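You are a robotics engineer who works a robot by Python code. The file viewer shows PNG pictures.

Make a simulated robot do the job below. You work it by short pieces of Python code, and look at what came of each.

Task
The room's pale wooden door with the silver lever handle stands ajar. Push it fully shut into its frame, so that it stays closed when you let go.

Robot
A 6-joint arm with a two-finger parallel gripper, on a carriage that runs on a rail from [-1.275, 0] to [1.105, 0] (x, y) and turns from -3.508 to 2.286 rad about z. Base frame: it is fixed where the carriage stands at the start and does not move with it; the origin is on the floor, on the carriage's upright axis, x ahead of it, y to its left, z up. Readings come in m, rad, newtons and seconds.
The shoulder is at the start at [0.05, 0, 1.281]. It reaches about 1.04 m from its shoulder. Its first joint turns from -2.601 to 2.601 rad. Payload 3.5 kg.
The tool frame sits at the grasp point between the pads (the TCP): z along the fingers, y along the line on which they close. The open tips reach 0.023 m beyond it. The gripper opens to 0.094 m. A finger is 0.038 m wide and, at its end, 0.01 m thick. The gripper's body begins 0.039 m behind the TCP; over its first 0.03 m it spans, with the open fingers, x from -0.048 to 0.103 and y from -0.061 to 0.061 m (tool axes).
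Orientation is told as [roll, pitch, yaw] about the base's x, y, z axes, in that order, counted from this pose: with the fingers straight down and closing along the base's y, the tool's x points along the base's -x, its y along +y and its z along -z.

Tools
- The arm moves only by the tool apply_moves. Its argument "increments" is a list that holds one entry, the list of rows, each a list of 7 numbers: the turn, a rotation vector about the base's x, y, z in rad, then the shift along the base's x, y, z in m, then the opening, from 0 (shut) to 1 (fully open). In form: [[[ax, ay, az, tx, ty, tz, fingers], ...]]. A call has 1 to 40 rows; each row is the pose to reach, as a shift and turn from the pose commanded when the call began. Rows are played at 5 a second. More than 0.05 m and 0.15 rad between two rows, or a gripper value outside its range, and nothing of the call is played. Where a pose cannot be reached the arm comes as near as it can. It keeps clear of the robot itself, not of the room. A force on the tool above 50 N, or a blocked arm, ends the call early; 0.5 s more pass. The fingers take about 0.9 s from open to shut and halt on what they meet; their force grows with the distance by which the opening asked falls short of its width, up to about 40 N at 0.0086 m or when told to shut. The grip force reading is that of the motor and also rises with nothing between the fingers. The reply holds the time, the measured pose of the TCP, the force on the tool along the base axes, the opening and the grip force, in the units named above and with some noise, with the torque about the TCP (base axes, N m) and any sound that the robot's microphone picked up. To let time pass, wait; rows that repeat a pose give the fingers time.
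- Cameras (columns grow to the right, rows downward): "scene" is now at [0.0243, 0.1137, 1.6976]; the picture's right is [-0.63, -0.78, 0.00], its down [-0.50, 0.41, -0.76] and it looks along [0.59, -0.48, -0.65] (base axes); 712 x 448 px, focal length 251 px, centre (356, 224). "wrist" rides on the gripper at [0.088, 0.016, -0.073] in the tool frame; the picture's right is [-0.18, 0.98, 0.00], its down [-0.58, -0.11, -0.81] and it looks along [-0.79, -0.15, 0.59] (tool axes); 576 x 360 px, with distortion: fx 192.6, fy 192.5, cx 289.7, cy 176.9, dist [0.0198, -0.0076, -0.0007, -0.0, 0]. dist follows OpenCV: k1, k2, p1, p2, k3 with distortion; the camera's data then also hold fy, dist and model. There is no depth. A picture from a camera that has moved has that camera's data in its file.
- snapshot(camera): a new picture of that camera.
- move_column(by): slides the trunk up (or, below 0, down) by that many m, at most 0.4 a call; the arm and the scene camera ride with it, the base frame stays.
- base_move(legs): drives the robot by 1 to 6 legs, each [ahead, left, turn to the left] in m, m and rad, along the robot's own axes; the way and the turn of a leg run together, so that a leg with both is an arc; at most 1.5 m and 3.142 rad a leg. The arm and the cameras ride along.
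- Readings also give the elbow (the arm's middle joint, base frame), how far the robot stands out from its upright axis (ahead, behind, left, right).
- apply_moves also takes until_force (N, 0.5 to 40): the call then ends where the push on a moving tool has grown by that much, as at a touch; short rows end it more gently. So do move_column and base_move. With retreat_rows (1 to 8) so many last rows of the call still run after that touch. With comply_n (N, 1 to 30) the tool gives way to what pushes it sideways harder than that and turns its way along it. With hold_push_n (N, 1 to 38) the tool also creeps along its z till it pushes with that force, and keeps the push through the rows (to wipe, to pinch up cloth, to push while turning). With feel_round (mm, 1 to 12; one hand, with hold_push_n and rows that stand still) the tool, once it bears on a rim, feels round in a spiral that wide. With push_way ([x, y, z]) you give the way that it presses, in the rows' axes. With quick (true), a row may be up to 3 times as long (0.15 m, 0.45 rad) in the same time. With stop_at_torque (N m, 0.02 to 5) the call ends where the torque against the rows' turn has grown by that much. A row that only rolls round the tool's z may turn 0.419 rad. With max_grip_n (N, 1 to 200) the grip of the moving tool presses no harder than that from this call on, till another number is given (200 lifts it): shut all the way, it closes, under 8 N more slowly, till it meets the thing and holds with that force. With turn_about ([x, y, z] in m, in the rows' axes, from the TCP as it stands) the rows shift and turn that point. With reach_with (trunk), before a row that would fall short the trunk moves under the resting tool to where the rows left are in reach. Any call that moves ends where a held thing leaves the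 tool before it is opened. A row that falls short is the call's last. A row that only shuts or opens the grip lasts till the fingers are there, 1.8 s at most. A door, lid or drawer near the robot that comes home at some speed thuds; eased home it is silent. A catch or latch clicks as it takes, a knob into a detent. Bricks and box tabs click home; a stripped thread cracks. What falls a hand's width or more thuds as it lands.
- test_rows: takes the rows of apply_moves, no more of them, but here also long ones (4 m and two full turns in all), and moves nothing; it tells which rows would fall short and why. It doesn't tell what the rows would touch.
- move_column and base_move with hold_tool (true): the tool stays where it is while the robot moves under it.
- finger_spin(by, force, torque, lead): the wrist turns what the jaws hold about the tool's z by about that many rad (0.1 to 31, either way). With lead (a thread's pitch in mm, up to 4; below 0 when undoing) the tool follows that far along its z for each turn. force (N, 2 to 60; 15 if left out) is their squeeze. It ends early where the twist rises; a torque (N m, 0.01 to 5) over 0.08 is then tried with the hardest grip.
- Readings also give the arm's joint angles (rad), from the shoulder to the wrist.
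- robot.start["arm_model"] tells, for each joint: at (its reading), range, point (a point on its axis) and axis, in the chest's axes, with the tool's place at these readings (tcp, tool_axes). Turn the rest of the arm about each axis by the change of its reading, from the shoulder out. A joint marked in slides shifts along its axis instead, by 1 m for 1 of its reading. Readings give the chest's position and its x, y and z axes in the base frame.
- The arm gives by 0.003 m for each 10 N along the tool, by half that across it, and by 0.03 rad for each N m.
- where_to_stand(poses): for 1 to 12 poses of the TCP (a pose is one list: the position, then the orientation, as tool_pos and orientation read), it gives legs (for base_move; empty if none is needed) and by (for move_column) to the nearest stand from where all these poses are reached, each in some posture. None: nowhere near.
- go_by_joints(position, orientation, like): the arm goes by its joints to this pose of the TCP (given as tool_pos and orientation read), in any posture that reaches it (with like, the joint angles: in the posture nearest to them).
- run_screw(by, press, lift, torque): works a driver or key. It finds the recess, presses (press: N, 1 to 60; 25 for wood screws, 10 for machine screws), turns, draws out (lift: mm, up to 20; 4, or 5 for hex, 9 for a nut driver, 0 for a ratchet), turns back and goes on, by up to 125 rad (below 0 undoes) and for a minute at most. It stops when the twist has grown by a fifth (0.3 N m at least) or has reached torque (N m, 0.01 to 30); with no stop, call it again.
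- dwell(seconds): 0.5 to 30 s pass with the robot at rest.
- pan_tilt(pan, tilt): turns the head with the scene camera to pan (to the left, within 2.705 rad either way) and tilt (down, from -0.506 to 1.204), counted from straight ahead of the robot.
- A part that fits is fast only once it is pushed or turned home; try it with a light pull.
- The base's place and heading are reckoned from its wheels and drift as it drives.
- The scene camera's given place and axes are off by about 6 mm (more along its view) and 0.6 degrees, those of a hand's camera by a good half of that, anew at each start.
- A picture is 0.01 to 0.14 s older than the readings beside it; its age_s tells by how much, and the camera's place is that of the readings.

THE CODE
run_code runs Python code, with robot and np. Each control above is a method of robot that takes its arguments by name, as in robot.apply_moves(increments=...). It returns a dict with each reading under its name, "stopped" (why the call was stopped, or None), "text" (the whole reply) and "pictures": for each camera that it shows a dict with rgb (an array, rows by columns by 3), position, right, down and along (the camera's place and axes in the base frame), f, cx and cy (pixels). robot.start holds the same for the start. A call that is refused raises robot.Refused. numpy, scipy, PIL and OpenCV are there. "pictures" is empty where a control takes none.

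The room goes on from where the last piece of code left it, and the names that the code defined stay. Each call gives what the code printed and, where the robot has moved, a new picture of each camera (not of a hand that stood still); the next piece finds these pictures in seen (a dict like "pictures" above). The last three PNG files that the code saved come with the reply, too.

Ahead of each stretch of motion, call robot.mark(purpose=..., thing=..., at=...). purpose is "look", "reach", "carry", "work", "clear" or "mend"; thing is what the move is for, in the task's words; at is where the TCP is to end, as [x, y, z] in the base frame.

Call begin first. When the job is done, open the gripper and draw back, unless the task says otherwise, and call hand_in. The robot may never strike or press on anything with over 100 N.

Request:
begin()

```text
The code runs in /workdir/runs/start0.
time_s: 0.0
tool_pos: [0.0946, -0.4689, 1.1093]
orientation: [0.001, 0.002, 0.0]
contact_force: [0.1, -0.4, -0.3]
torque: [-0.04, -0.01, -0.02]
grip_width: 0.0939
grasp_force: 0.1
joint angles: [1.475, 0.0, 0.035, 0.035, 0.0, -1.571, -1.475]
elbow: [0.085, -0.3687, 1.2791]
trunk travel left (down, up): [-0.806, 0.164]
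robot x, y, heading: [0.0013, -0.0042, -0.004]
stands out: [1.316, 1.485, 0.229, 0.529]
chest position: [0.0002, 0.0, 1.2824]
chest axes: [[1.0, 0.0, 0.0], [0.0, 1.0, 0.0], [0.0, 0.0, 1.0]]
head pan, tilt: [-0.682, 0.703]
at 0 s; pictures: scene, wrist
```

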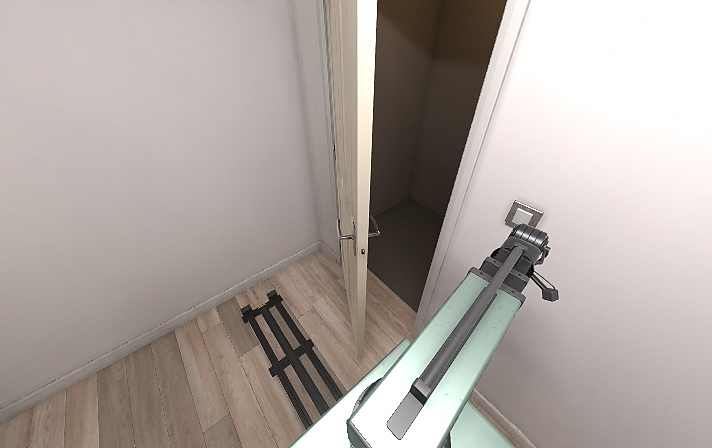

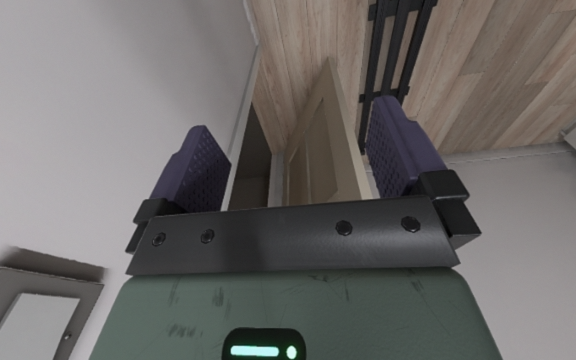

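```python
from PIL import Image
import json
s=robot.start
for k,v in s.items():
    if k!='pictures': print(k, v)
for c,p in s['pictures'].items():
    print(c,{k:v for k,v in p.items() if k!='rgb'})
p=s['pictures']['scene']
Image.fromarray(p['rgb']).resize((1424*1,896),Image.LANCZOS).save('s0.png')
Image.fromarray(s['pictures']['wrist']['rgb']).resize((1152,720),Image.LANCZOS).save('w0.png')
```

```text
stopped None
text time_s: 0.0
tool_pos: [0.0946, -0.4689, 1.1093]
orientation: [0.001, 0.002, 0.0]
contact_force: [0.1, -0.4, -0.3]
torque: [-0.04, -0.01, -0.02]
grip_width: 0.0939
grasp_force: 0.1
joint angles: [1.475, 0.0, 0.035, 0.035, 0.0, -1.571, -1.475]
elbow: [0.085, -0.3687, 1.2791]
trunk travel left (down, up): [-0.806, 0.164]
robot x, y, heading: [0.0013, -0.0042, -0.004]
stands out: [1.316, 1.485, 0.229, 0.529]
chest position: [0.0002, 0.0, 1.2824]
chest axes: [[1.0, 0.0, 0.0], [0.0, 1.0, 0.0], [0.0, 0.0, 1.0]]
head pan, tilt: [-0.682, 0.703]
time_s 0.0
tool_pos [0.0946, -0.4689, 1.1093]
orientation [0.001, 0.002, 0.0]
contact_force [0.1, -0.4, -0.3]
torque [-0.04, -0.01, -0.02]
grip_width 0.0939
grasp_force 0.1
joint angles [1.475, 0.0, 0.035, 0.035, 0.0, -1.571, -1.475]
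elbow [0.085, -0.3687, 1.2791]
trunk travel left (down, up) [-0.806, 0.164]
robot x, y, heading [0.0013, -0.0042, -0.004]
stands out [1.316, 1.485, 0.229, 0.529]
chest position [0.0002, 0.0, 1.2824]
chest axes [[1.0, 0.0, 0.0], [0.0, 1.0, 0.0], [0.0, 0.0, 1.0]]
head pan, tilt [-0.682, 0.703]
arm_model {'at': [1.4755, 0.0, 0.03491, 0.03491, -0.00052, -1.57027, -1.47498], 'range': [[-2.56563, 2.56563], [0.0, 0.0], [0.0, 0.24435], [0.0, 0.24435], [-2.86234, 2.86234], [-2.00713, 2.00713], [-3.00197, 3.00197]], 'point': [[0.05, 0.0, -0.11], [0.05, 0.0, 0.0], [0.0799, -0.3134, 0.0], [0.0852, -0.3681, 0.0], [0.0852, -0.3681, 0.0], [0.0947, -0.4676, 0.0], [0.0946, -0.4676, -0.065]], 'axis': [[0.0, 0.0, -1.0], [0.0, 0.0, 0.0], [0.0951, -0.9955, 0.0], [0.0951, -0.9955, 0.0], [0.0951, -0.9955, 0.0], [-0.9955, -0.0951, 0.0006], [-0.0005, -0.0005, -1.0]], 'slides': [False, False, True, True, False, False, False], 'tcp': [0.0946, -0.4677, -0.172], 'tool_axes': [[-1.0, 0.0006, 0.0005], [0.0006, 1.0, -0.0005], [-0.0005, -0.0005, -1.0]]}
scene {'position': array([0.0243, 0.1137, 1.6976]), 'right': array([-0.6302, -0.7764,  0.    ]), 'down': array([-0.5024,  0.4078, -0.7625]), 'along': array([ 0.592 , -0.4805, -0.647 ]), 'f': 250.7, 'cx': 356.0, 'cy': 224.0, 'age_s': 0.031}
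wrist {'position': array([ 0.0059, -0.4494,  1.1813]), 'right': array([ 0.1842,  0.9829, -0.0012]), 'down': array([ 0.582 , -0.1082,  0.8059]), 'along': array([ 0.7921, -0.1491, -0.592 ]), 'f': 192.6, 'cx': 289.7, 'cy': 176.9, 'fy': 192.5, 'dist': array([ 0.0198, -0.0076, -0.0007, -0.    ,  0.    ]), 'model': 'radial', 'age_s': 0.027}
at 0 s; pictures: s0.png, w0.png
```

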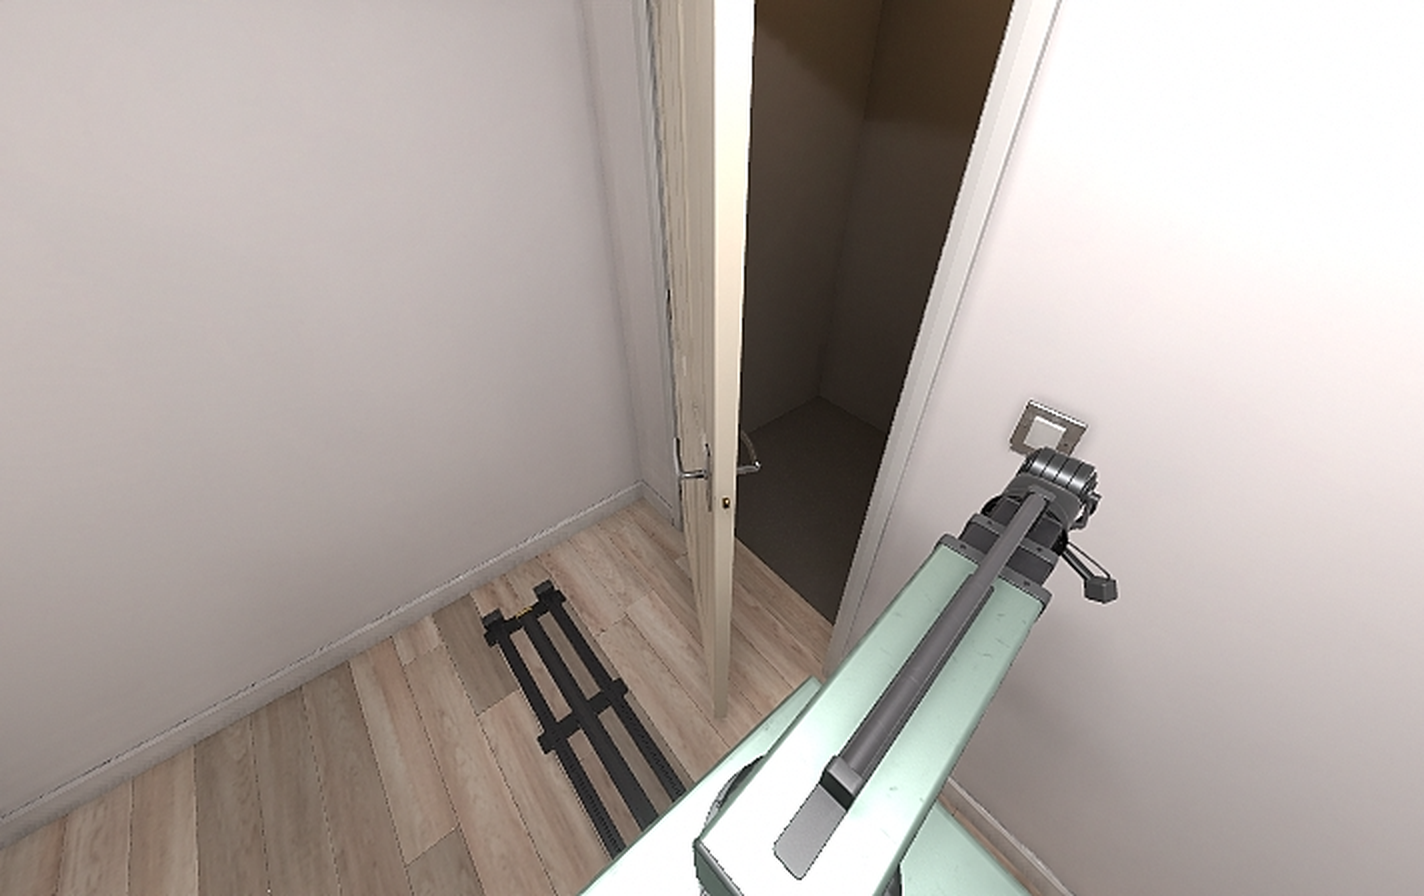

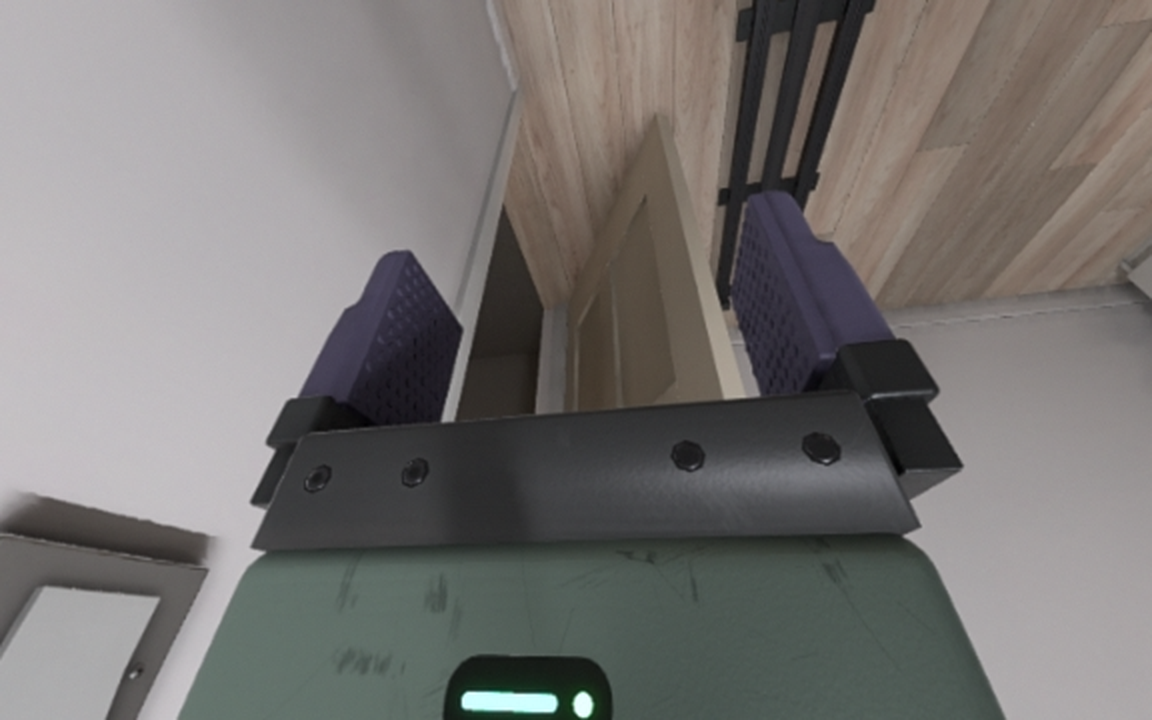

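```python
import cv2
def ray(p,u,v):
    if 'dist' in p:
        K=np.array([[p['f'],0,p['cx']],[0,p['fy'],p['cy']],[0,0,1]])
        x,y=cv2.undistortPoints(np.array([[[u,v]]],float),K,np.array(p['dist']))[0,0]
    else:
        x,y=(u-p['cx'])/p['f'],(v-p['cy'])/p['f']
    d=np.array(p['along'])+x*np.array(p['right'])+y*np.array(p['down'])
    return np.array(p['position']),d/np.linalg.norm(d)
def hit(p,u,v,ax=2,val=0):
    o,d=ray(p,u,v); t=(val-o[ax])/d[ax]; return o+t*d
def proj(p,X):
    d=np.array(X)-p['position']; z=d@p['along']
    return np.array([p['cx']+p['f']*(d@p['right'])/z,p['cy']+p['f']*(d@p['down'])/z])
def tri(rs):
    A=np.zeros((3,3));b=np.zeros(3)
    for o,d in rs:
        M=np.eye(3)-np.outer(d,d);A+=M;b+=M@o
    X=np.linalg.solve(A,b)
    return X,[np.linalg.norm(np.cross(X-o,d)) for o,d in rs]
np.set_printoptions(precision=3,suppress=True)
S=s['pictures']['scene'];W=s['pictures']['wrist']
for n,(u,v) in dict(doorfoot=(360,358),jambfoot=(413,336),hingefoot=(339,264),corner=(321,249),rail_end=(262,305),thr1=(369,270),thr2=(415,311),skirt=(520,447),wallfar=(0,424)).items():
    print(n,hit(S,u,v))
for n,(u,v) in dict(doorfoot=(328,57),doorfoot2=(334,60),jambfoot=(260,46),hingefoot=(283,153),thr1=(252,103),thr2=(272,153)).items():
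    print('W',n,hit(W,u,v))
def crop(p,box,k,name):
    im=Image.fromarray(p['rgb']).crop(box); im.resize((im.width*k,im.height*k),Image.BICUBIC).save(name)
crop(S,(310,190,430,380),6,'c1.png')
crop(S,(290,0,400,190),6,'c2.png')
crop(W,(220,20,400,220),5,'c3.png')
```

```text
doorfoot [ 0.529 -0.329  0.   ]
jambfoot [ 0.41  -0.702  0.   ]
hingefoot [ 1.249 -0.688  0.   ]
corner [ 1.503 -0.664 -0.   ]
rail_end [1.29  0.004 0.   ]
thr1 [ 1.032 -0.848  0.   ]
thr2 [ 0.526 -0.858 -0.   ]
skirt [-0.318 -0.688  0.   ]
wallfar [1.493 1.395 0.   ]
W doorfoot [ 0.514 -0.328  0.   ]
W doorfoot2 [ 0.536 -0.295  0.   ]
W jambfoot [ 0.393 -0.685  0.   ]
W hingefoot [ 1.224 -0.739  0.   ]
W thr1 [ 0.707 -0.842  0.   ]
W thr2 [ 1.206 -0.835  0.   ]
at 0 s; pictures: c1.png, c2.png, c3.png
```

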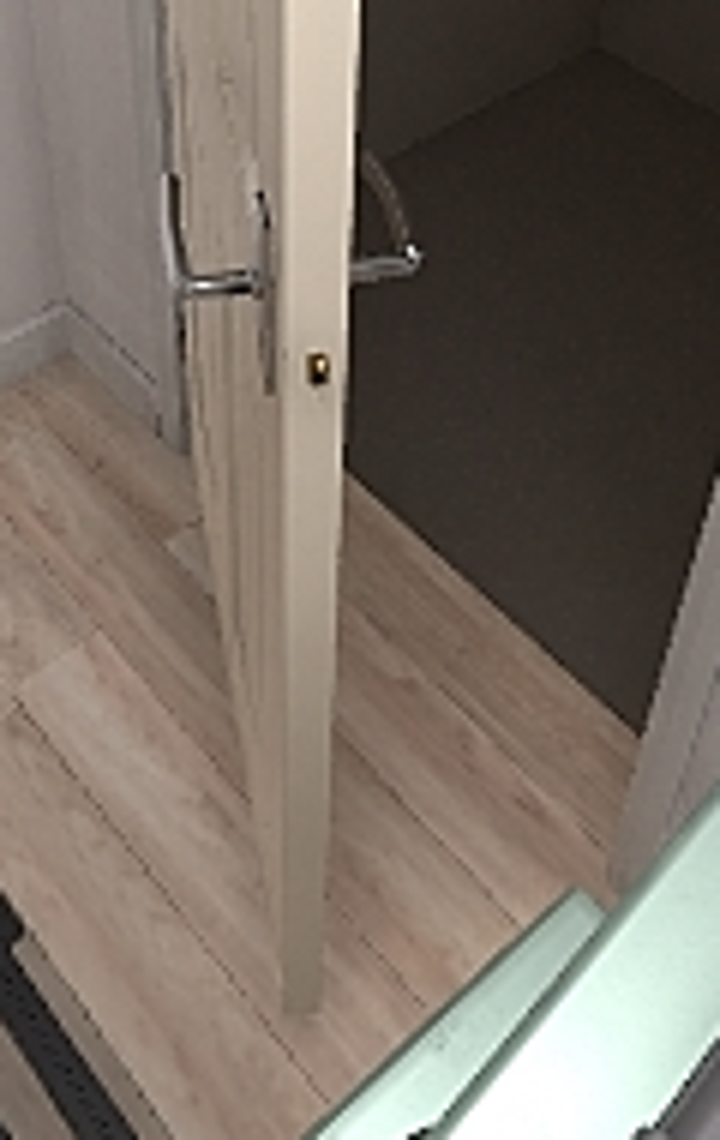

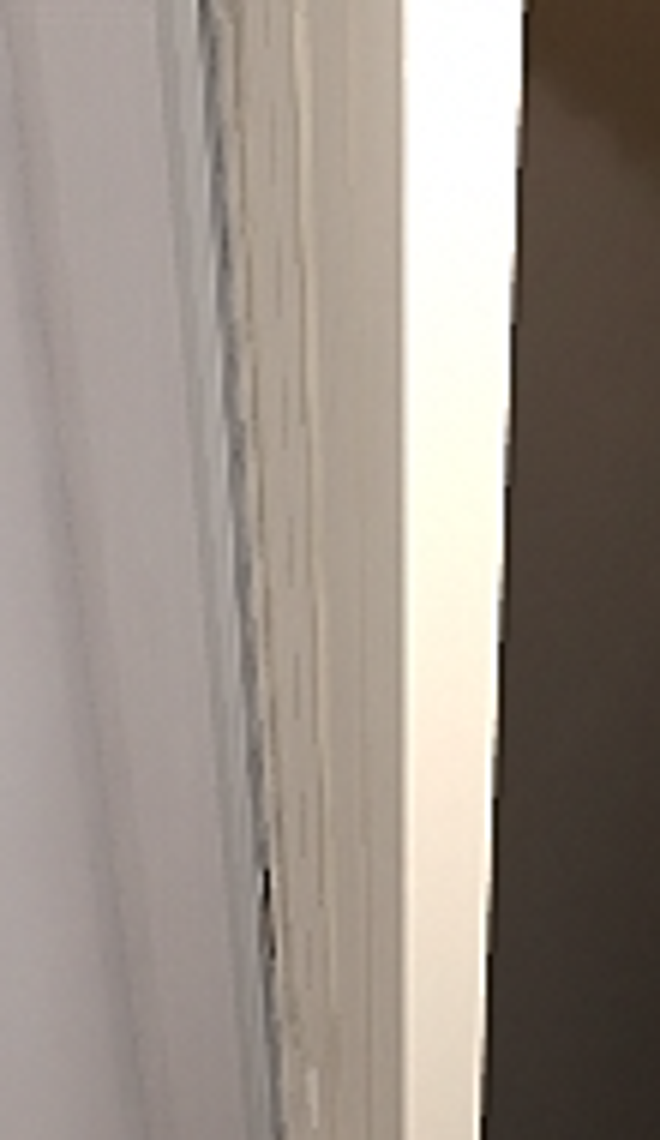

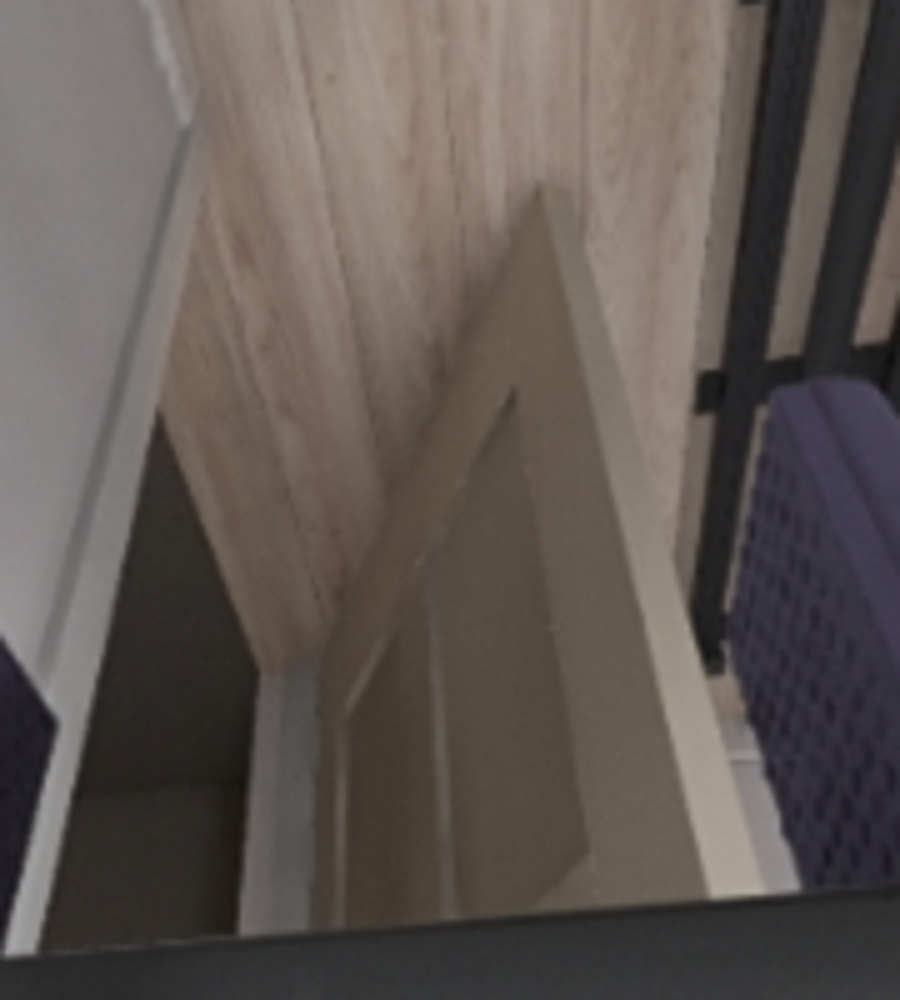

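```python
def az(p,pts):
    o=np.array(p['position'][:2]); a=[]
    for u,v in pts:
        _,d=ray(p,u,v); a.append(np.arctan2(d[1],d[0]))
    print('   az',np.degrees(a))
    return o,np.mean(a)
def x2(A,B):
    (o1,a1),(o2,a2)=A,B
    d1=np.array([np.cos(a1),np.sin(a1)]);d2=np.array([np.cos(a2),np.sin(a2)])
    t=np.linalg.solve(np.c_[d1,-d2],o2-o1);return o1+t[0]*d1
c_out=x2(az(S,[(357,5),(356.7,185),(356.5,250),(357,340)]),az(W,[(334.5,62),(350,118),(372.5,197)]))
c_in=x2(az(S,[(377.3,5),(369.7,185),(367.5,255),(363.5,345)]),az(W,[(328.2,58),(345,134),(361.2,198)]))
print(c_out,c_in,np.linalg.norm(c_out-c_in))
jam=x2(az(S,[(506.5,2),(443.5,215),(416,312)]),az(W,[(251.5,102),(227.3,210)]))
print('jamb',jam)
o,a=az(S,[(324,5),(334.5,150),(340,245)])
for y in(-0.68,-0.69,-0.70): print('hinge',o+(y-o[1])/np.sin(a)*np.array([np.cos(a),np.sin(a)]))
print('latch',hit(S,363,251.5,0,(c_out[0]+c_in[0])/2-0.005))
print('switch',hit(S,523,216,1,-0.69))
print('trunk corner',hit(S,407,339,2,1.17))
crop(S,(400,0,560,130),6,'c1.png')
crop(S,(400,180,600,448),4,'c2.png')
```

```text
az [-39.238 -39.25  -39.229 -39.557]
   az [16.147 15.813 15.635]
   az [-42.727 -42.688 -42.91  -42.866]
   az [13.363 12.327 12.39 ]
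[ 0.53 -0.3 ] [ 0.51  -0.336] 0.040742210132923416
   az [-63.27  -63.016 -63.152]
   az [-29.611 -30.246]
jamb [ 0.434 -0.696]
   az [-33.574 -33.925 -33.916]
hinge [ 1.21 -0.68]
hinge [ 1.225 -0.69 ]
hinge [ 1.24 -0.7 ]
latch [ 0.515 -0.318  1.007]
switch [ 0.174 -0.69   1.202]
trunk corner [ 0.148 -0.125  1.17 ]
at 0 s; pictures: c1.png, c2.png
```

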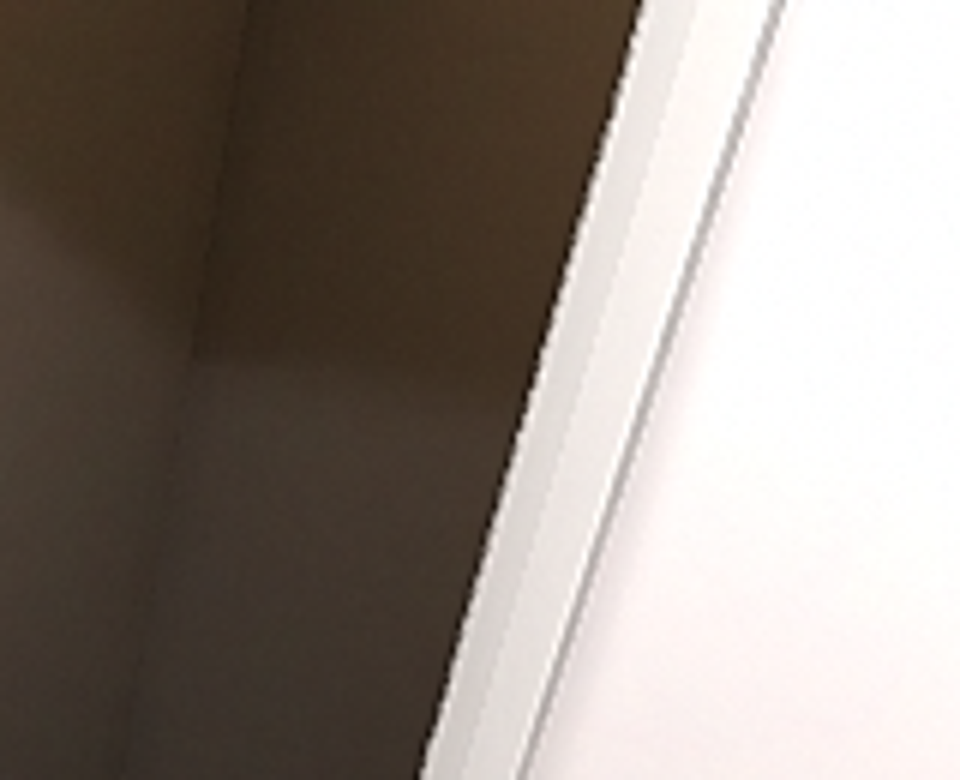

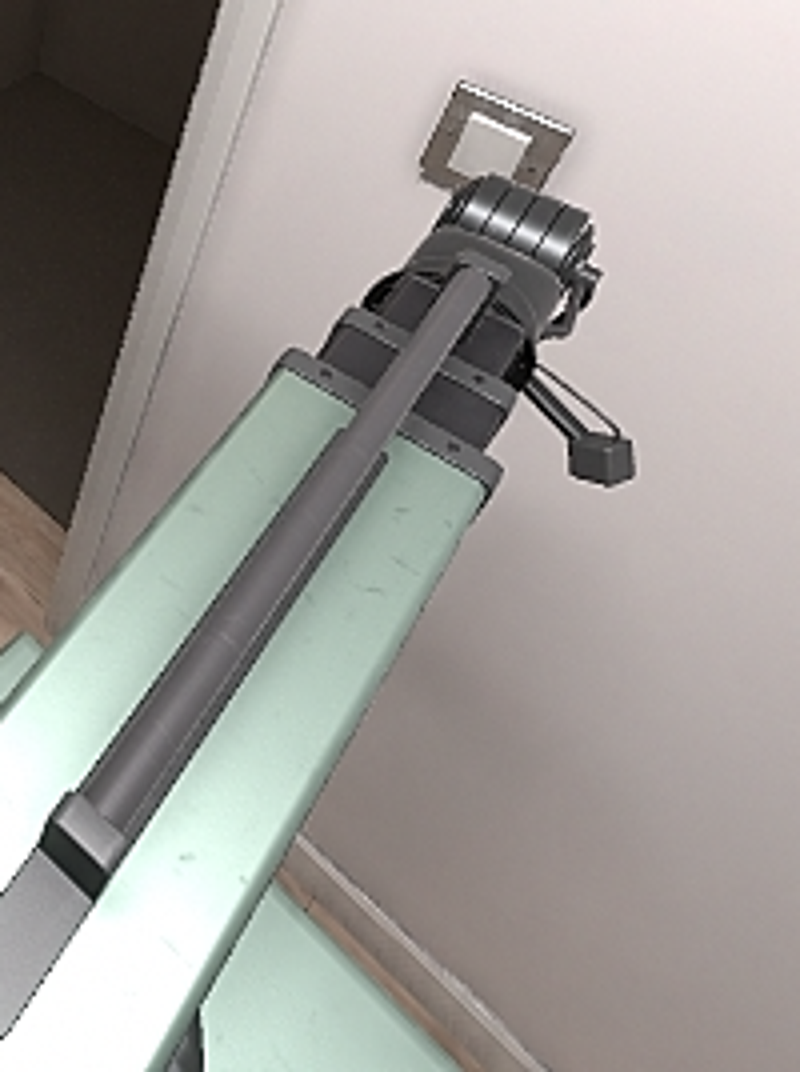

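```python
from scipy.spatial.transform import Rotation as Rot
from scipy.interpolate import PchipInterpolator
am=s['arm_model']; chest=np.array(s['chest position'])
def fk(q):
    X=np.array(am['tcp']);R=np.array(am['tool_axes']).T
    for i in range(6,-1,-1):
        d=q[i]-am['at'][i];a=np.array(am['axis'][i]);pt=np.array(am['point'][i])
        if am['slides'][i]: X=X+a*d
        else:
            M=Rot.from_rotvec(a*d).as_matrix();X=pt+M@(X-pt);R=M@R
    return X+chest,R
R00=np.diag([-1.,1,-1])
def Rof(o): return Rot.from_euler('xyz',o).as_matrix()@R00
H=np.array([1.235,-0.695]); L=np.linalg.norm(c_out-H); th0=np.arctan2(c_out[1]-H[1],H[0]-c_out[0]); print(L,np.degrees(th0))
q0=np.array(am['at'])
for r5 in (1.571,-1.571):
    q=q0.copy();q[4]=r5;print(r5,fk(q))
```

```text
0.8079172756800799 29.23181651264592
1.571 (array([ 0.266, -0.451,  1.282]), array([[-0.009, -0.094,  0.996],
       [ 0.095,  0.991,  0.095],
       [-0.995,  0.096,  0.   ]]))
-1.571 (array([-0.076, -0.484,  1.282]), array([[-0.009, -0.095, -0.995],
       [ 0.095,  0.991, -0.096],
       [ 0.995, -0.096,  0.   ]]))
at 0 s; pictures: none, as the robot has not moved
```

```python
def Q(b,r,q5,p,q7): return [np.radians(-b),0,(r-0.4)/2,(r-0.4)/2,np.radians(q5),np.radians(-p),np.radians(q7)]
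wp=np.array([q0,Q(-62,0.43,-32,90,-86),Q(-32,0.415,-72,90,-89),Q(-8,0.44,-90,92,-90),Q(-3,0.54,-90,98,-90),Q(-5,0.615,-90,102,-90),Q(-8.5,0.632,-90,102,-90)])
tt=np.array([0,7,14,20,24,27,30.])
f=PchipInterpolator(tt,wp,axis=0)
def ease(n):
    v=np.minimum(1,np.minimum((np.arange(n)+0.7)/2.5,(n-np.arange(n)-0.3)/2.5));return np.cumsum(v)/v.sum()
qs=f(30*ease(31))
X0=np.array(s['tool_pos']);R0=Rof(s['orientation'])
def door_d(P,th=th0):
    u=np.array([-np.cos(th),np.sin(th)]);n=np.array([np.sin(th),np.cos(th)])
    a=(P[:2]-H)@u;b=(P[:2]-H)@n
    return np.hypot(max(a-L,0),max(b,-0.04-b,0)),a,b
rows=[];Xp,Rp=X0,R0
for i,q in enumerate(qs):
    X,R=fk(q)
    rows.append([*Rot.from_matrix(R@R0.T).as_rotvec(),*(X-X0),float(np.clip(1-(i+1)/10,0,1))])
    pts=[X+R@np.array(v) for v in [(0,0.012,0.023),(0,-0.012,0.023)]+[(a,b,c) for a in(-0.048,0.11) for b in(-0.061,0.061) for c in(-0.039,-0.17)]]
    print(i,X,round(np.linalg.norm(X-Xp),3),round(Rot.from_matrix(R@Rp.T).magnitude(),3),'clear',round(min(door_d(P)[0] for P in pts),3),'ymin',round(min(P[1] for P in pts),3))
    Xp,Rp=X,R
print(door_d(X+R[:,2]*0.023),R)
print(robot.test_rows(increments=[rows])['text'])
```

```text
0 [ 0.098 -0.465  1.11 ] 0.005 0.024 clear 0.369 ymin -0.528
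1 [ 0.104 -0.46   1.111] 0.009 0.062 clear 0.354 ymin -0.525
2 [ 0.114 -0.452  1.112] 0.013 0.095 clear 0.334 ymin -0.522
3 [ 0.125 -0.444  1.115] 0.013 0.1 clear 0.314 ymin -0.519
4 [ 0.136 -0.437  1.119] 0.013 0.104 clear 0.295 ymin -0.516
5 [ 0.147 -0.431  1.124] 0.014 0.108 clear 0.268 ymin -0.513
6 [ 0.16  -0.426  1.13 ] 0.015 0.112 clear 0.238 ymin -0.509
7 [ 0.175 -0.421  1.138] 0.017 0.116 clear 0.207 ymin -0.504
8 [ 0.191 -0.416  1.149] 0.02 0.128 clear 0.176 ymin -0.496
9 [ 0.209 -0.411  1.162] 0.023 0.139 clear 0.146 ymin -0.486
10 [ 0.23  -0.403  1.176] 0.026 0.144 clear 0.118 ymin -0.471
11 [ 0.252 -0.394  1.192] 0.029 0.142 clear 0.099 ymin -0.452
12 [ 0.277 -0.382  1.208] 0.032 0.135 clear 0.091 ymin -0.428
13 [ 0.302 -0.367  1.223] 0.032 0.122 clear 0.089 ymin -0.402
14 [ 0.327 -0.35   1.235] 0.033 0.108 clear 0.091 ymin -0.376
15 [ 0.355 -0.33   1.247] 0.037 0.111 clear 0.082 ymin -0.355
16 [ 0.384 -0.305  1.259] 0.039 0.109 clear 0.069 ymin -0.331
17 [ 0.41  -0.279  1.27 ] 0.039 0.097 clear 0.063 ymin -0.305
18 [ 0.433 -0.255  1.278] 0.035 0.077 clear 0.073 ymin -0.28
19 [ 0.451 -0.235  1.282] 0.027 0.049 clear 0.082 ymin -0.26
20 [ 0.468 -0.222  1.282] 0.021 0.02 clear 0.076 ymin -0.247
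21 [ 0.495 -0.211  1.282] 0.029 0.004 clear 0.07 ymin -0.235
22 [ 0.525 -0.202  1.282] 0.032 0.009 clear 0.074 ymin -0.226
23 [ 0.553 -0.197  1.282] 0.028 0.02 clear 0.083 ymin -0.222
24 [ 0.576 -0.2    1.282] 0.023 0.033 clear 0.086 ymin -0.225
25 [ 0.598 -0.208  1.282] 0.024 0.043 clear 0.089 ymin -0.233
26 [ 0.612 -0.217  1.282] 0.017 0.031 clear 0.087 ymin -0.243
27 [ 0.617 -0.228  1.282] 0.012 0.017 clear 0.081 ymin -0.254
28 [ 0.618 -0.241  1.282] 0.013 0.021 clear 0.07 ymin -0.267
29 [ 0.617 -0.25   1.282] 0.01 0.016 clear 0.061 ymin -0.276
30 [ 0.615 -0.255  1.282] 0.004 0.007 clear 0.057 ymin -0.28
(np.float64(0.05885439536633687), np.float64(0.7527337379019525), np.float64(0.05885439536633687)) [[-0.    -0.937 -0.35 ]
 [ 0.     0.35  -0.937]
 [ 1.    -0.     0.   ]]
every row is in reach
at 0 s; pictures: scene, wrist
```

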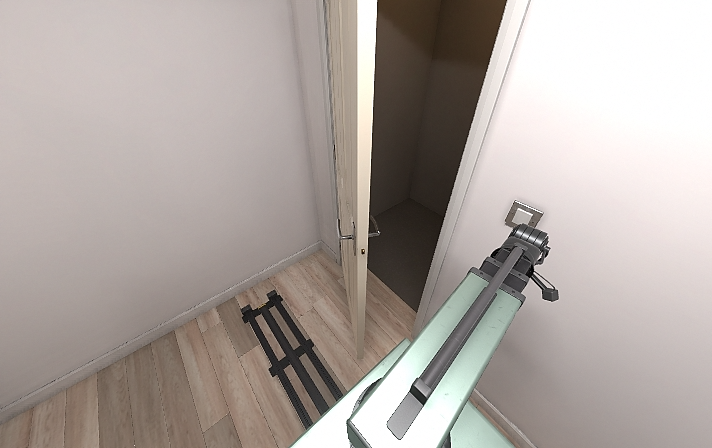

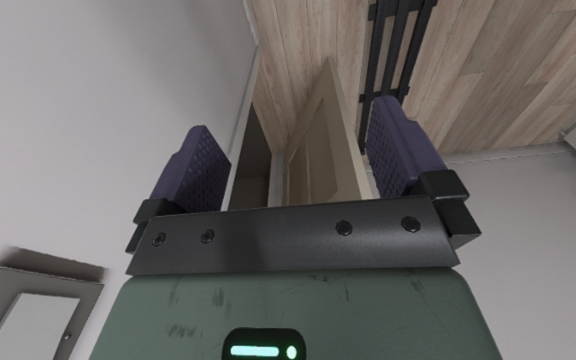

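```python
robot.mark(purpose="reach",thing="pale wooden door",at=[float(v) for v in X])
r=robot.apply_moves(increments=[rows]); print(r['text'])
Xc,Rc=X.copy(),R.copy()
```

```text
time_s: 6.8
tool_pos: [0.6151, -0.2535, 1.2809]
orientation: [-2.671, 1.569, -1.452]
contact_force: [-0.4, 0.4, 0.4]
torque: [-0.01, 0.0, 0.02]
grip_width: 0.0001
grasp_force: 31.1
joint angles: [0.147, 0.0, 0.115, 0.115, -1.573, -1.778, -1.571]
elbow: [0.5755, -0.0771, 1.2806]
joints allow a turn about the tool's z of: [4.538, -1.396]
trunk travel left (down, up): [-0.806, 0.164]
robot x, y, heading: [0.0013, -0.0042, -0.004]
stands out: [1.315, 1.485, 0.229, 0.278]
chest position: [0.0003, 0.0, 1.282]
chest axes: [[1.0, 0.0, -0.0001], [0.0, 1.0, 0.0], [0.0001, 0.0, 1.0]]
head pan, tilt: [-0.682, 0.703]
at 7 s; pictures: scene, wrist
```

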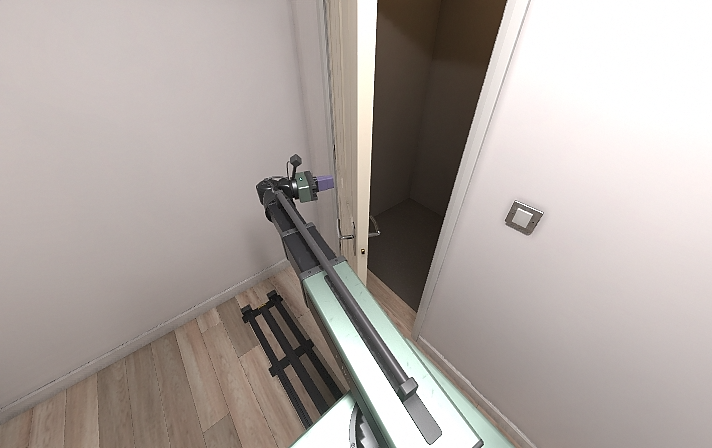

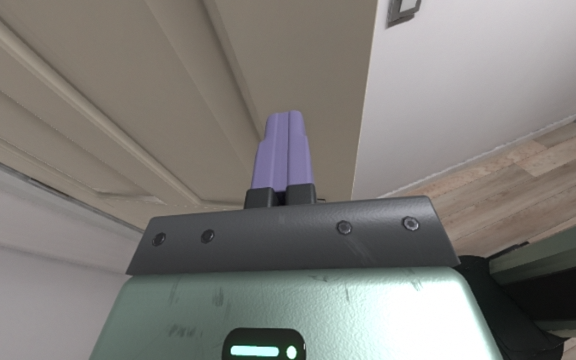

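```python
W1=seen['wrist'];S1=seen['scene']
e=az(W1,[(378.5,3),(366,100),(352.5,193)])
print('edge',x2(e,az(S,[(357,5),(356.7,185),(356.5,250)])))
st=x2(az(W1,[(214,3),(235,65),(257,130)]),(H,np.pi-th0)); print('stile inner',st,np.linalg.norm(st-H))
print('hinge',x2(az(W1,[(5,164),(70,194),(140,226)]),az(S,[(324,5),(334.5,150),(340,245)])))
print('skirt',hit(S1,418,350),hit(S1,515,444),hit(W1,410,190),hit(W1,570,125))
Image.fromarray(W1['rgb']).resize((1152,720),Image.LANCZOS).save('w0.png')
def pose(th,rad=0.75,off=0.0,yaw=None):
    u=np.array([-np.cos(th),np.sin(th)]);n=np.array([np.sin(th),np.cos(th)])
    tip=np.r_[H+rad*u+off*n,Xc[2]]
    if yaw is None: yaw=-np.pi/2-th*(20.5/29.2)
    z=np.array([np.cos(yaw),np.sin(yaw),0]);x=np.array([0,0,1.]);R=np.c_[x,np.cross(z,x),z]
    return tip-0.023*z,R
def mk(ps,g=0.0): return [[*Rot.from_matrix(R@Rc.T).as_rotvec(),*(X-Xc),g] for X,R in ps]
ps=[pose(th0,off=o) for o in (0.05,0.035,0.022,0.013,0.006,0)]+[pose(np.radians(t)) for t in np.linspace(29,-1.5,25)]
print(robot.test_rows(increments=[mk(ps)])['text'])
```

```text
az [-126.96  -127.272 -127.156]
   az [-39.238 -39.25  -39.229]
edge [ 0.532 -0.301]
   az [-91.893 -91.209 -90.007]
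stile inner [ 0.62  -0.351] 0.7041875327026251
   az [-42.327 -42.553 -42.772]
   az [-33.574 -33.925 -33.916]
hinge [ 1.06 -0.58]
skirt [ 0.327 -0.657  0.   ] [-0.296 -0.679  0.   ] [-0.259 -0.684  0.   ] [-1.64  -0.648  0.   ]
every row is in reach
at 7 s; pictures: scene, wrist, w0.png
```

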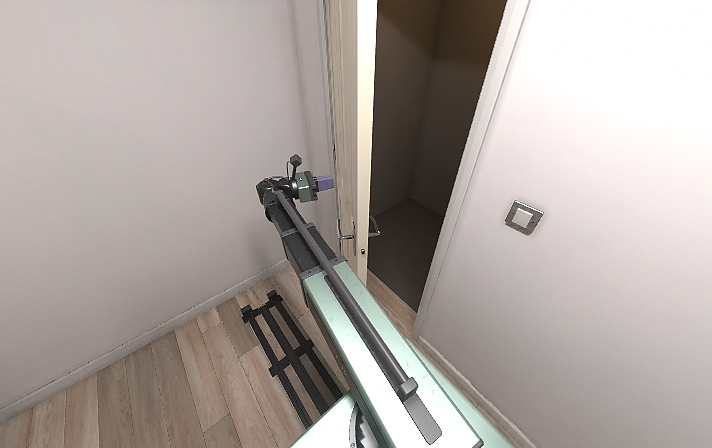

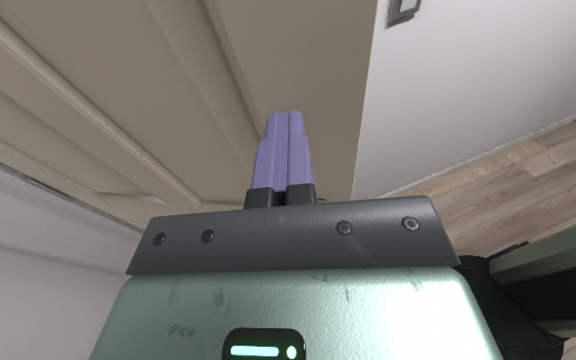

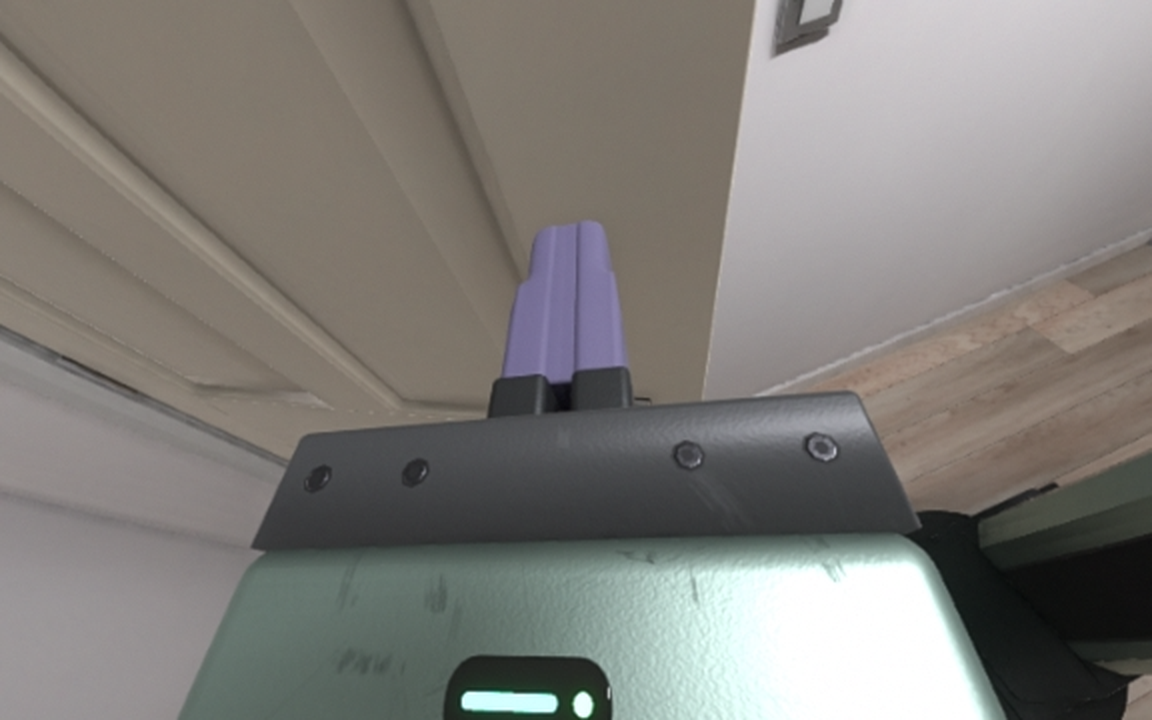

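```python
H=np.array([1.2,-0.685]);c_out=np.array([0.532,-0.301]);L=np.linalg.norm(c_out-H);th0=np.arctan2(c_out[1]-H[1],H[0]-c_out[0]);RAD=L-0.055
print(L,np.degrees(th0),door_d(Xc+0.023*Rc[:,2],th0))
ps=[pose(th0,RAD,o) for o in (0.05,0.036,0.023,0.013,0.006,0)]
n=32;v=np.minimum(1,np.minimum(0.42+0.08*np.arange(n),0.3+0.09*np.arange(n)[::-1]));sft=np.cumsum(v)/v.sum()
th1=np.radians(3.2)
ps+=[pose(th0+(th1-th0)*k,RAD) for k in sft]
print(np.linalg.norm(np.diff([Xc]+[p[0] for p in ps],axis=0),axis=1))
robot.mark(purpose="work",thing="pale wooden door",at=[float(v) for v in ps[-1][0]])
r=robot.apply_moves(increments=[mk(ps)]);print(r['text'])
if not r['stopped']: Xc,Rc=ps[-1]
```

```text
0.7705063270343729 29.892455418804566 (np.float64(0.05894486312450143), np.float64(0.7180348771235604), np.float64(0.05894486312450143))
[0.009 0.014 0.013 0.01  0.007 0.006 0.005 0.006 0.007 0.008 0.009 0.01
 0.011 0.012 0.013 0.013 0.013 0.013 0.013 0.013 0.013 0.013 0.013 0.013
 0.013 0.013 0.013 0.013 0.013 0.013 0.012 0.011 0.009 0.008 0.007 0.006
 0.005 0.004]
time_s: 14.9
tool_pos: [0.4861, -0.6211, 1.2815]
orientation: [2.488, 1.57, -2.265]
contact_force: [0.1, 0.4, 0.2]
torque: [-0.01, 0.01, -0.01]
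grip_width: 0.0001
grasp_force: 30.8
joint angles: [0.792, 0.0, 0.115, 0.115, -1.573, -0.817, -1.571]
elbow: [0.4223, -0.3799, 1.2783]
joints allow a turn about the tool's z of: [4.538, -1.396]
trunk travel left (down, up): [-0.806, 0.164]
robot x, y, heading: [0.0013, -0.0042, -0.004]
stands out: [1.315, 1.485, 0.229, 0.644]
chest position: [0.0002, 0.0, 1.282]
chest axes: [[1.0, 0.0, 0.0], [0.0, 1.0, 0.0], [0.0, 0.0, 1.0]]
head pan, tilt: [-0.682, 0.703]
at 15 s; pictures: scene, wrist
```

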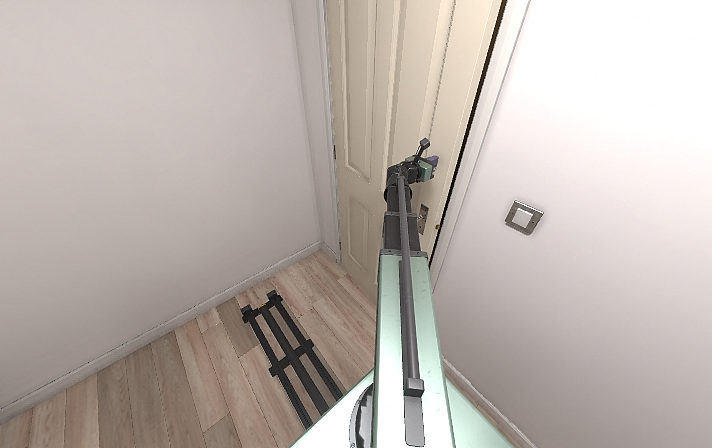

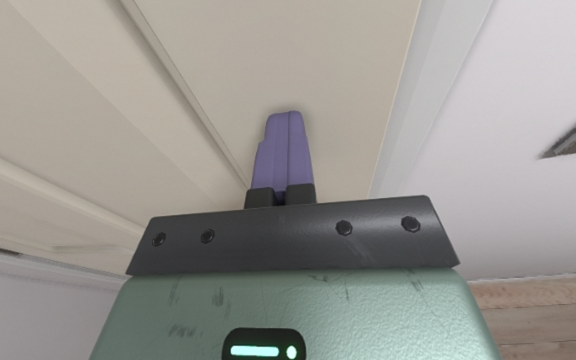

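```python
ds=np.r_[np.arange(1,8)*0.004,0.028+np.arange(1,27)*0.002]
ps=[pose(th1-d/RAD,RAD) for d in ds]
robot.mark(purpose="work",thing="pale wooden door",at=[0.485,-0.675,1.282])
r=robot.apply_moves(increments=[mk(ps)],until_force=25);print(r['text'])
```

```text
time_s: 19.3
tool_pos: [0.4833, -0.6591, 1.2804]
orientation: [-0.159, 1.568, 1.415]
contact_force: [0.0, 4.7, -3.9]
torque: [0.0, -0.04, -0.07]
grip_width: 0.0001
grasp_force: 31.1
joint angles: [0.846, 0.0, 0.126, 0.126, -1.566, -0.717, -1.574]
elbow: [0.4161, -0.4153, 1.2825]
joints allow a turn about the tool's z of: [4.538, -1.396]
trunk travel left (down, up): [-0.806, 0.164]
robot x, y, heading: [0.0013, -0.0042, -0.004]
stands out: [1.316, 1.485, 0.23, 0.684]
chest position: [0.0002, 0.0004, 1.282]
chest axes: [[1.0, -0.0003, 0.0], [0.0003, 1.0, -0.0003], [0.0, 0.0003, 1.0]]
head pan, tilt: [-0.682, 0.703]
stopped in row 20: the force on the tool changed by as much as was asked; the commanded pose now lies on the row's line, as far along as the tool got
at 19 s; pictures: scene, wrist
```

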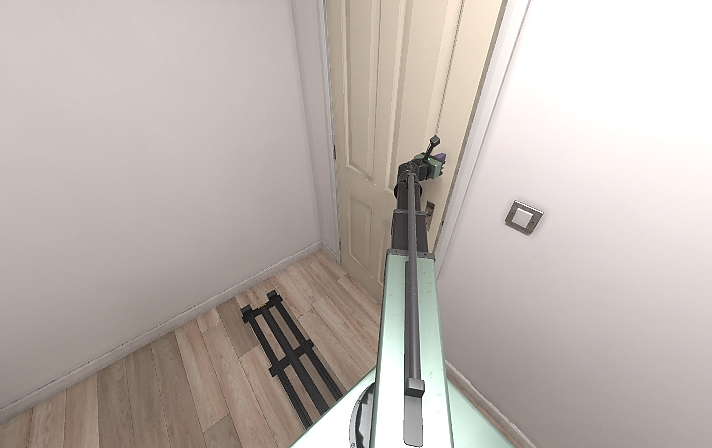

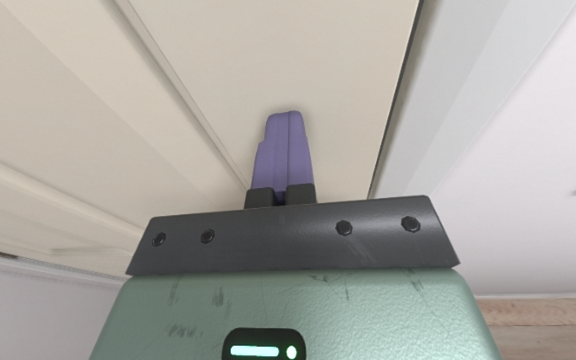

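```python
S3=seen['scene'];W3=seen['wrist']
crop(S3,(420,0,540,130),7,'c1.png')
crop(S3,(400,150,490,280),7,'c2.png')
crop(W3,(330,0,576,210),4,'c3.png')
print({k:v for k,v in r.items() if k not in('pictures','text')})
print(W3['position'])
```

```text
{'stopped': "stopped in row 20: the force on the tool changed by as much as was asked; the commanded pose now lies on the row's line, as far along as the tool got", 'time_s': 19.3, 'tool_pos': [0.4833, -0.6591, 1.2804], 'orientation': [-0.159, 1.568, 1.415], 'contact_force': [0.0, 4.7, -3.9], 'torque': [0.0, -0.04, -0.07], 'grip_width': 0.0001, 'grasp_force': 31.1, 'joint angles': [0.846, 0.0, 0.126, 0.126, -1.566, -0.717, -1.574], 'elbow': [0.4161, -0.4153, 1.2825], "joints allow a turn about the tool's z of": [4.538, -1.396], 'trunk travel left (down, up)': [-0.806, 0.164], 'robot x, y, heading': [0.0013, -0.0042, -0.004], 'stands out': [1.316, 1.485, 0.23, 0.684], 'chest position': [0.0002, 0.0004, 1.282], 'chest axes': [[1.0, -0.0003, 0.0], [0.0003, 1.0, -0.0003], [0.0, 0.0003, 1.0]], 'head pan, tilt': [-0.682, 0.703], 'stopped in row 20': "the force on the tool changed by as much as was asked; the commanded pose now lies on the row's line, as far along as the tool got"}
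[ 0.465 -0.588  1.369]
at 19 s; pictures: c1.png, c2.png, c3.png
```

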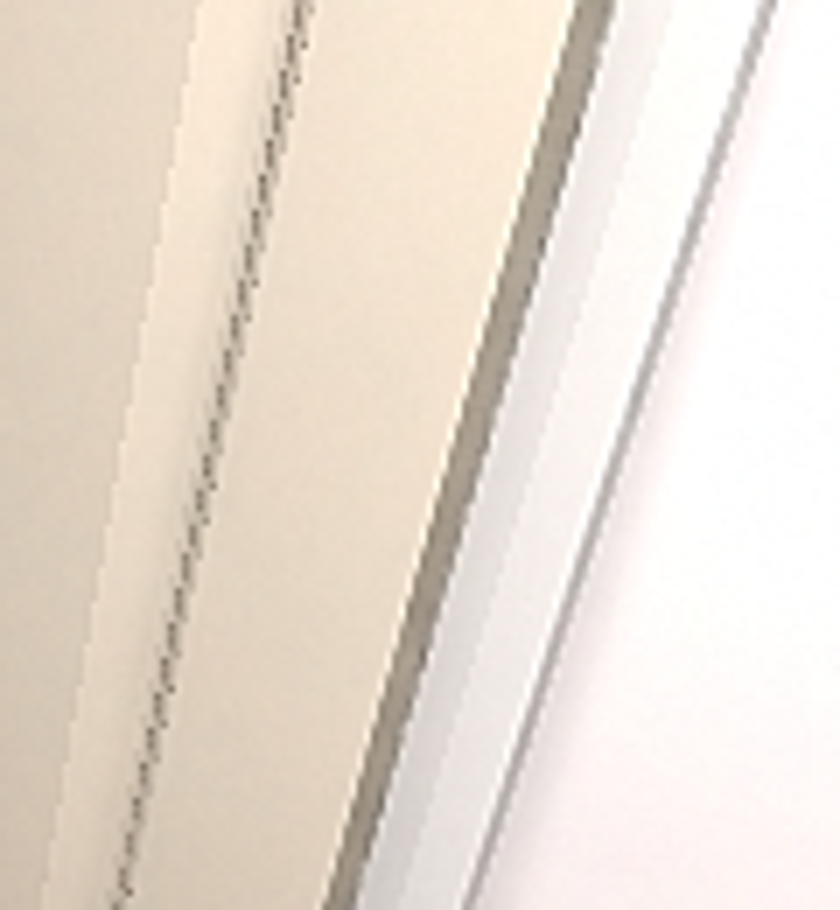

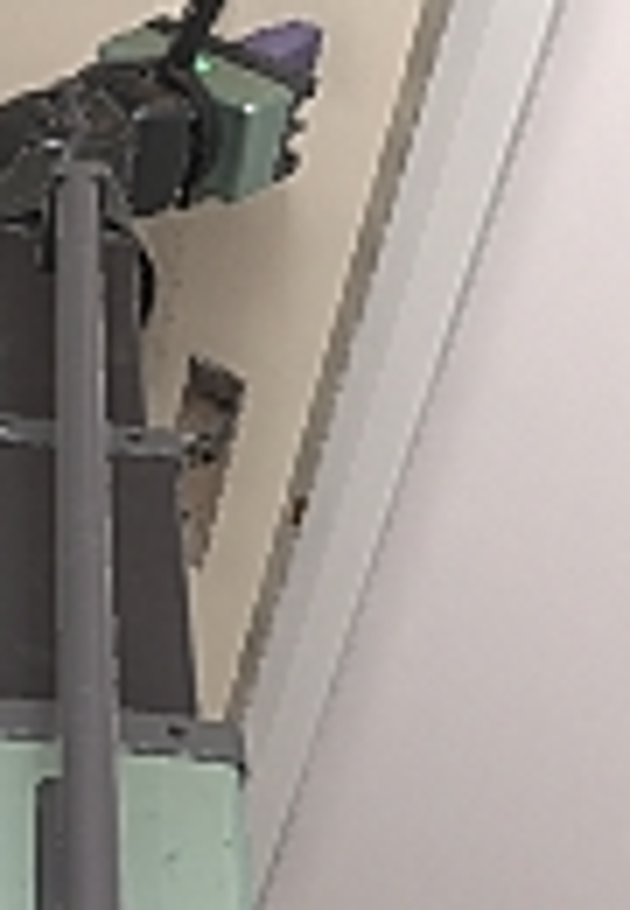

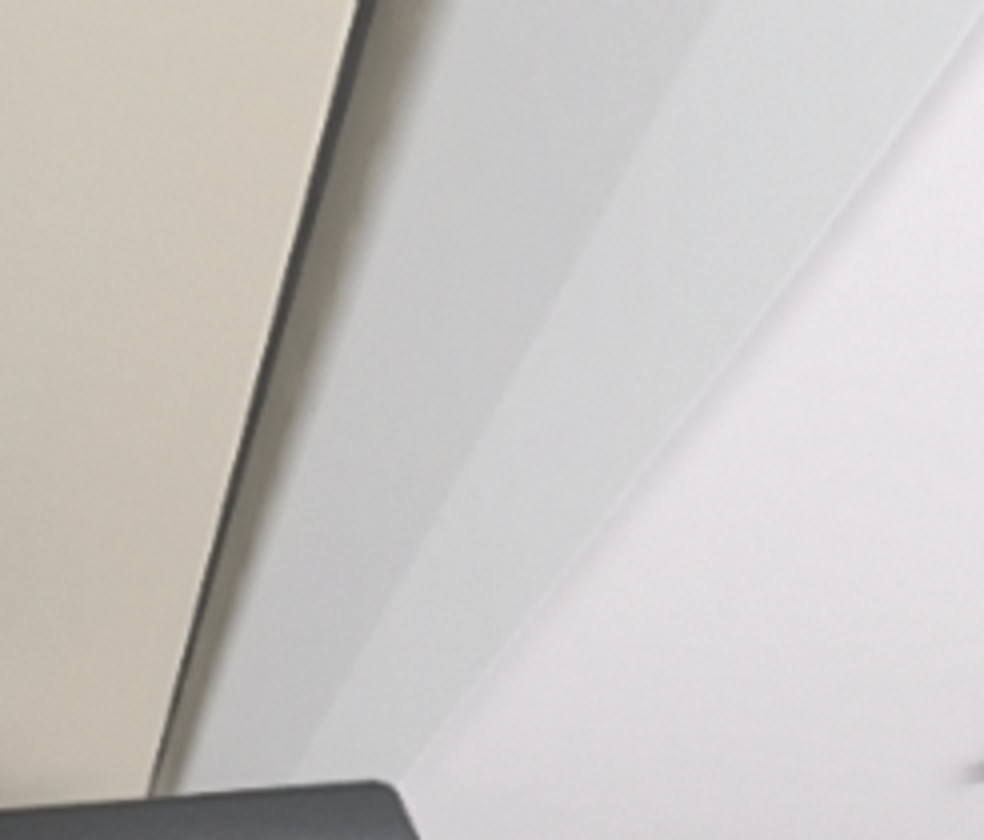

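```python
ds=np.r_[0.002,0.004,0.006,0.006+np.arange(1,21)*0.0015]
robot.mark(purpose="work",thing="pale wooden door",at=[0.484,-0.677,1.282])
r=robot.apply_moves(increments=[[[0,0,0,0,-float(d),0,0] for d in ds]],until_force=39);print(r['text'])
crop(r['pictures']['scene'],(400,150,490,280),7,'c2.png')
```

```text
time_s: 22.5
tool_pos: [0.4822, -0.6668, 1.2814]
orientation: [-1.388, 1.557, 0.184]
contact_force: [-3.2, 8.1, -6.0]
torque: [0.01, -0.08, -0.15]
grip_width: 0.0001
grasp_force: 31.1
joint angles: [0.853, 0.0, 0.129, 0.129, -1.566, -0.714, -1.56]
elbow: [0.4161, -0.42, 1.2821]
joints allow a turn about the tool's z of: [4.538, -1.396]
trunk travel left (down, up): [-0.806, 0.164]
robot x, y, heading: [0.0013, -0.0042, -0.004]
stands out: [1.316, 1.485, 0.23, 0.689]
chest position: [-0.0008, 0.0008, 1.2807]
chest axes: [[1.0, -0.0007, 0.0001], [0.0007, 1.0, -0.0005], [-0.0001, 0.0005, 1.0]]
head pan, tilt: [-0.682, 0.703]
stopped in row 14: the force on the tool changed by as much as was asked; the commanded pose now lies on the row's line, as far along as the tool got
Traceback (most recent call last):
  File "code11", line 5, in <module>
    crop(r['pictures']['scene'],(400,150,490,280),7,'c2.png')
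         ~~~~~~~~~~~~~^^^^^^^^^
KeyError: 'scene'
at 23 s; pictures: scene, wrist
```

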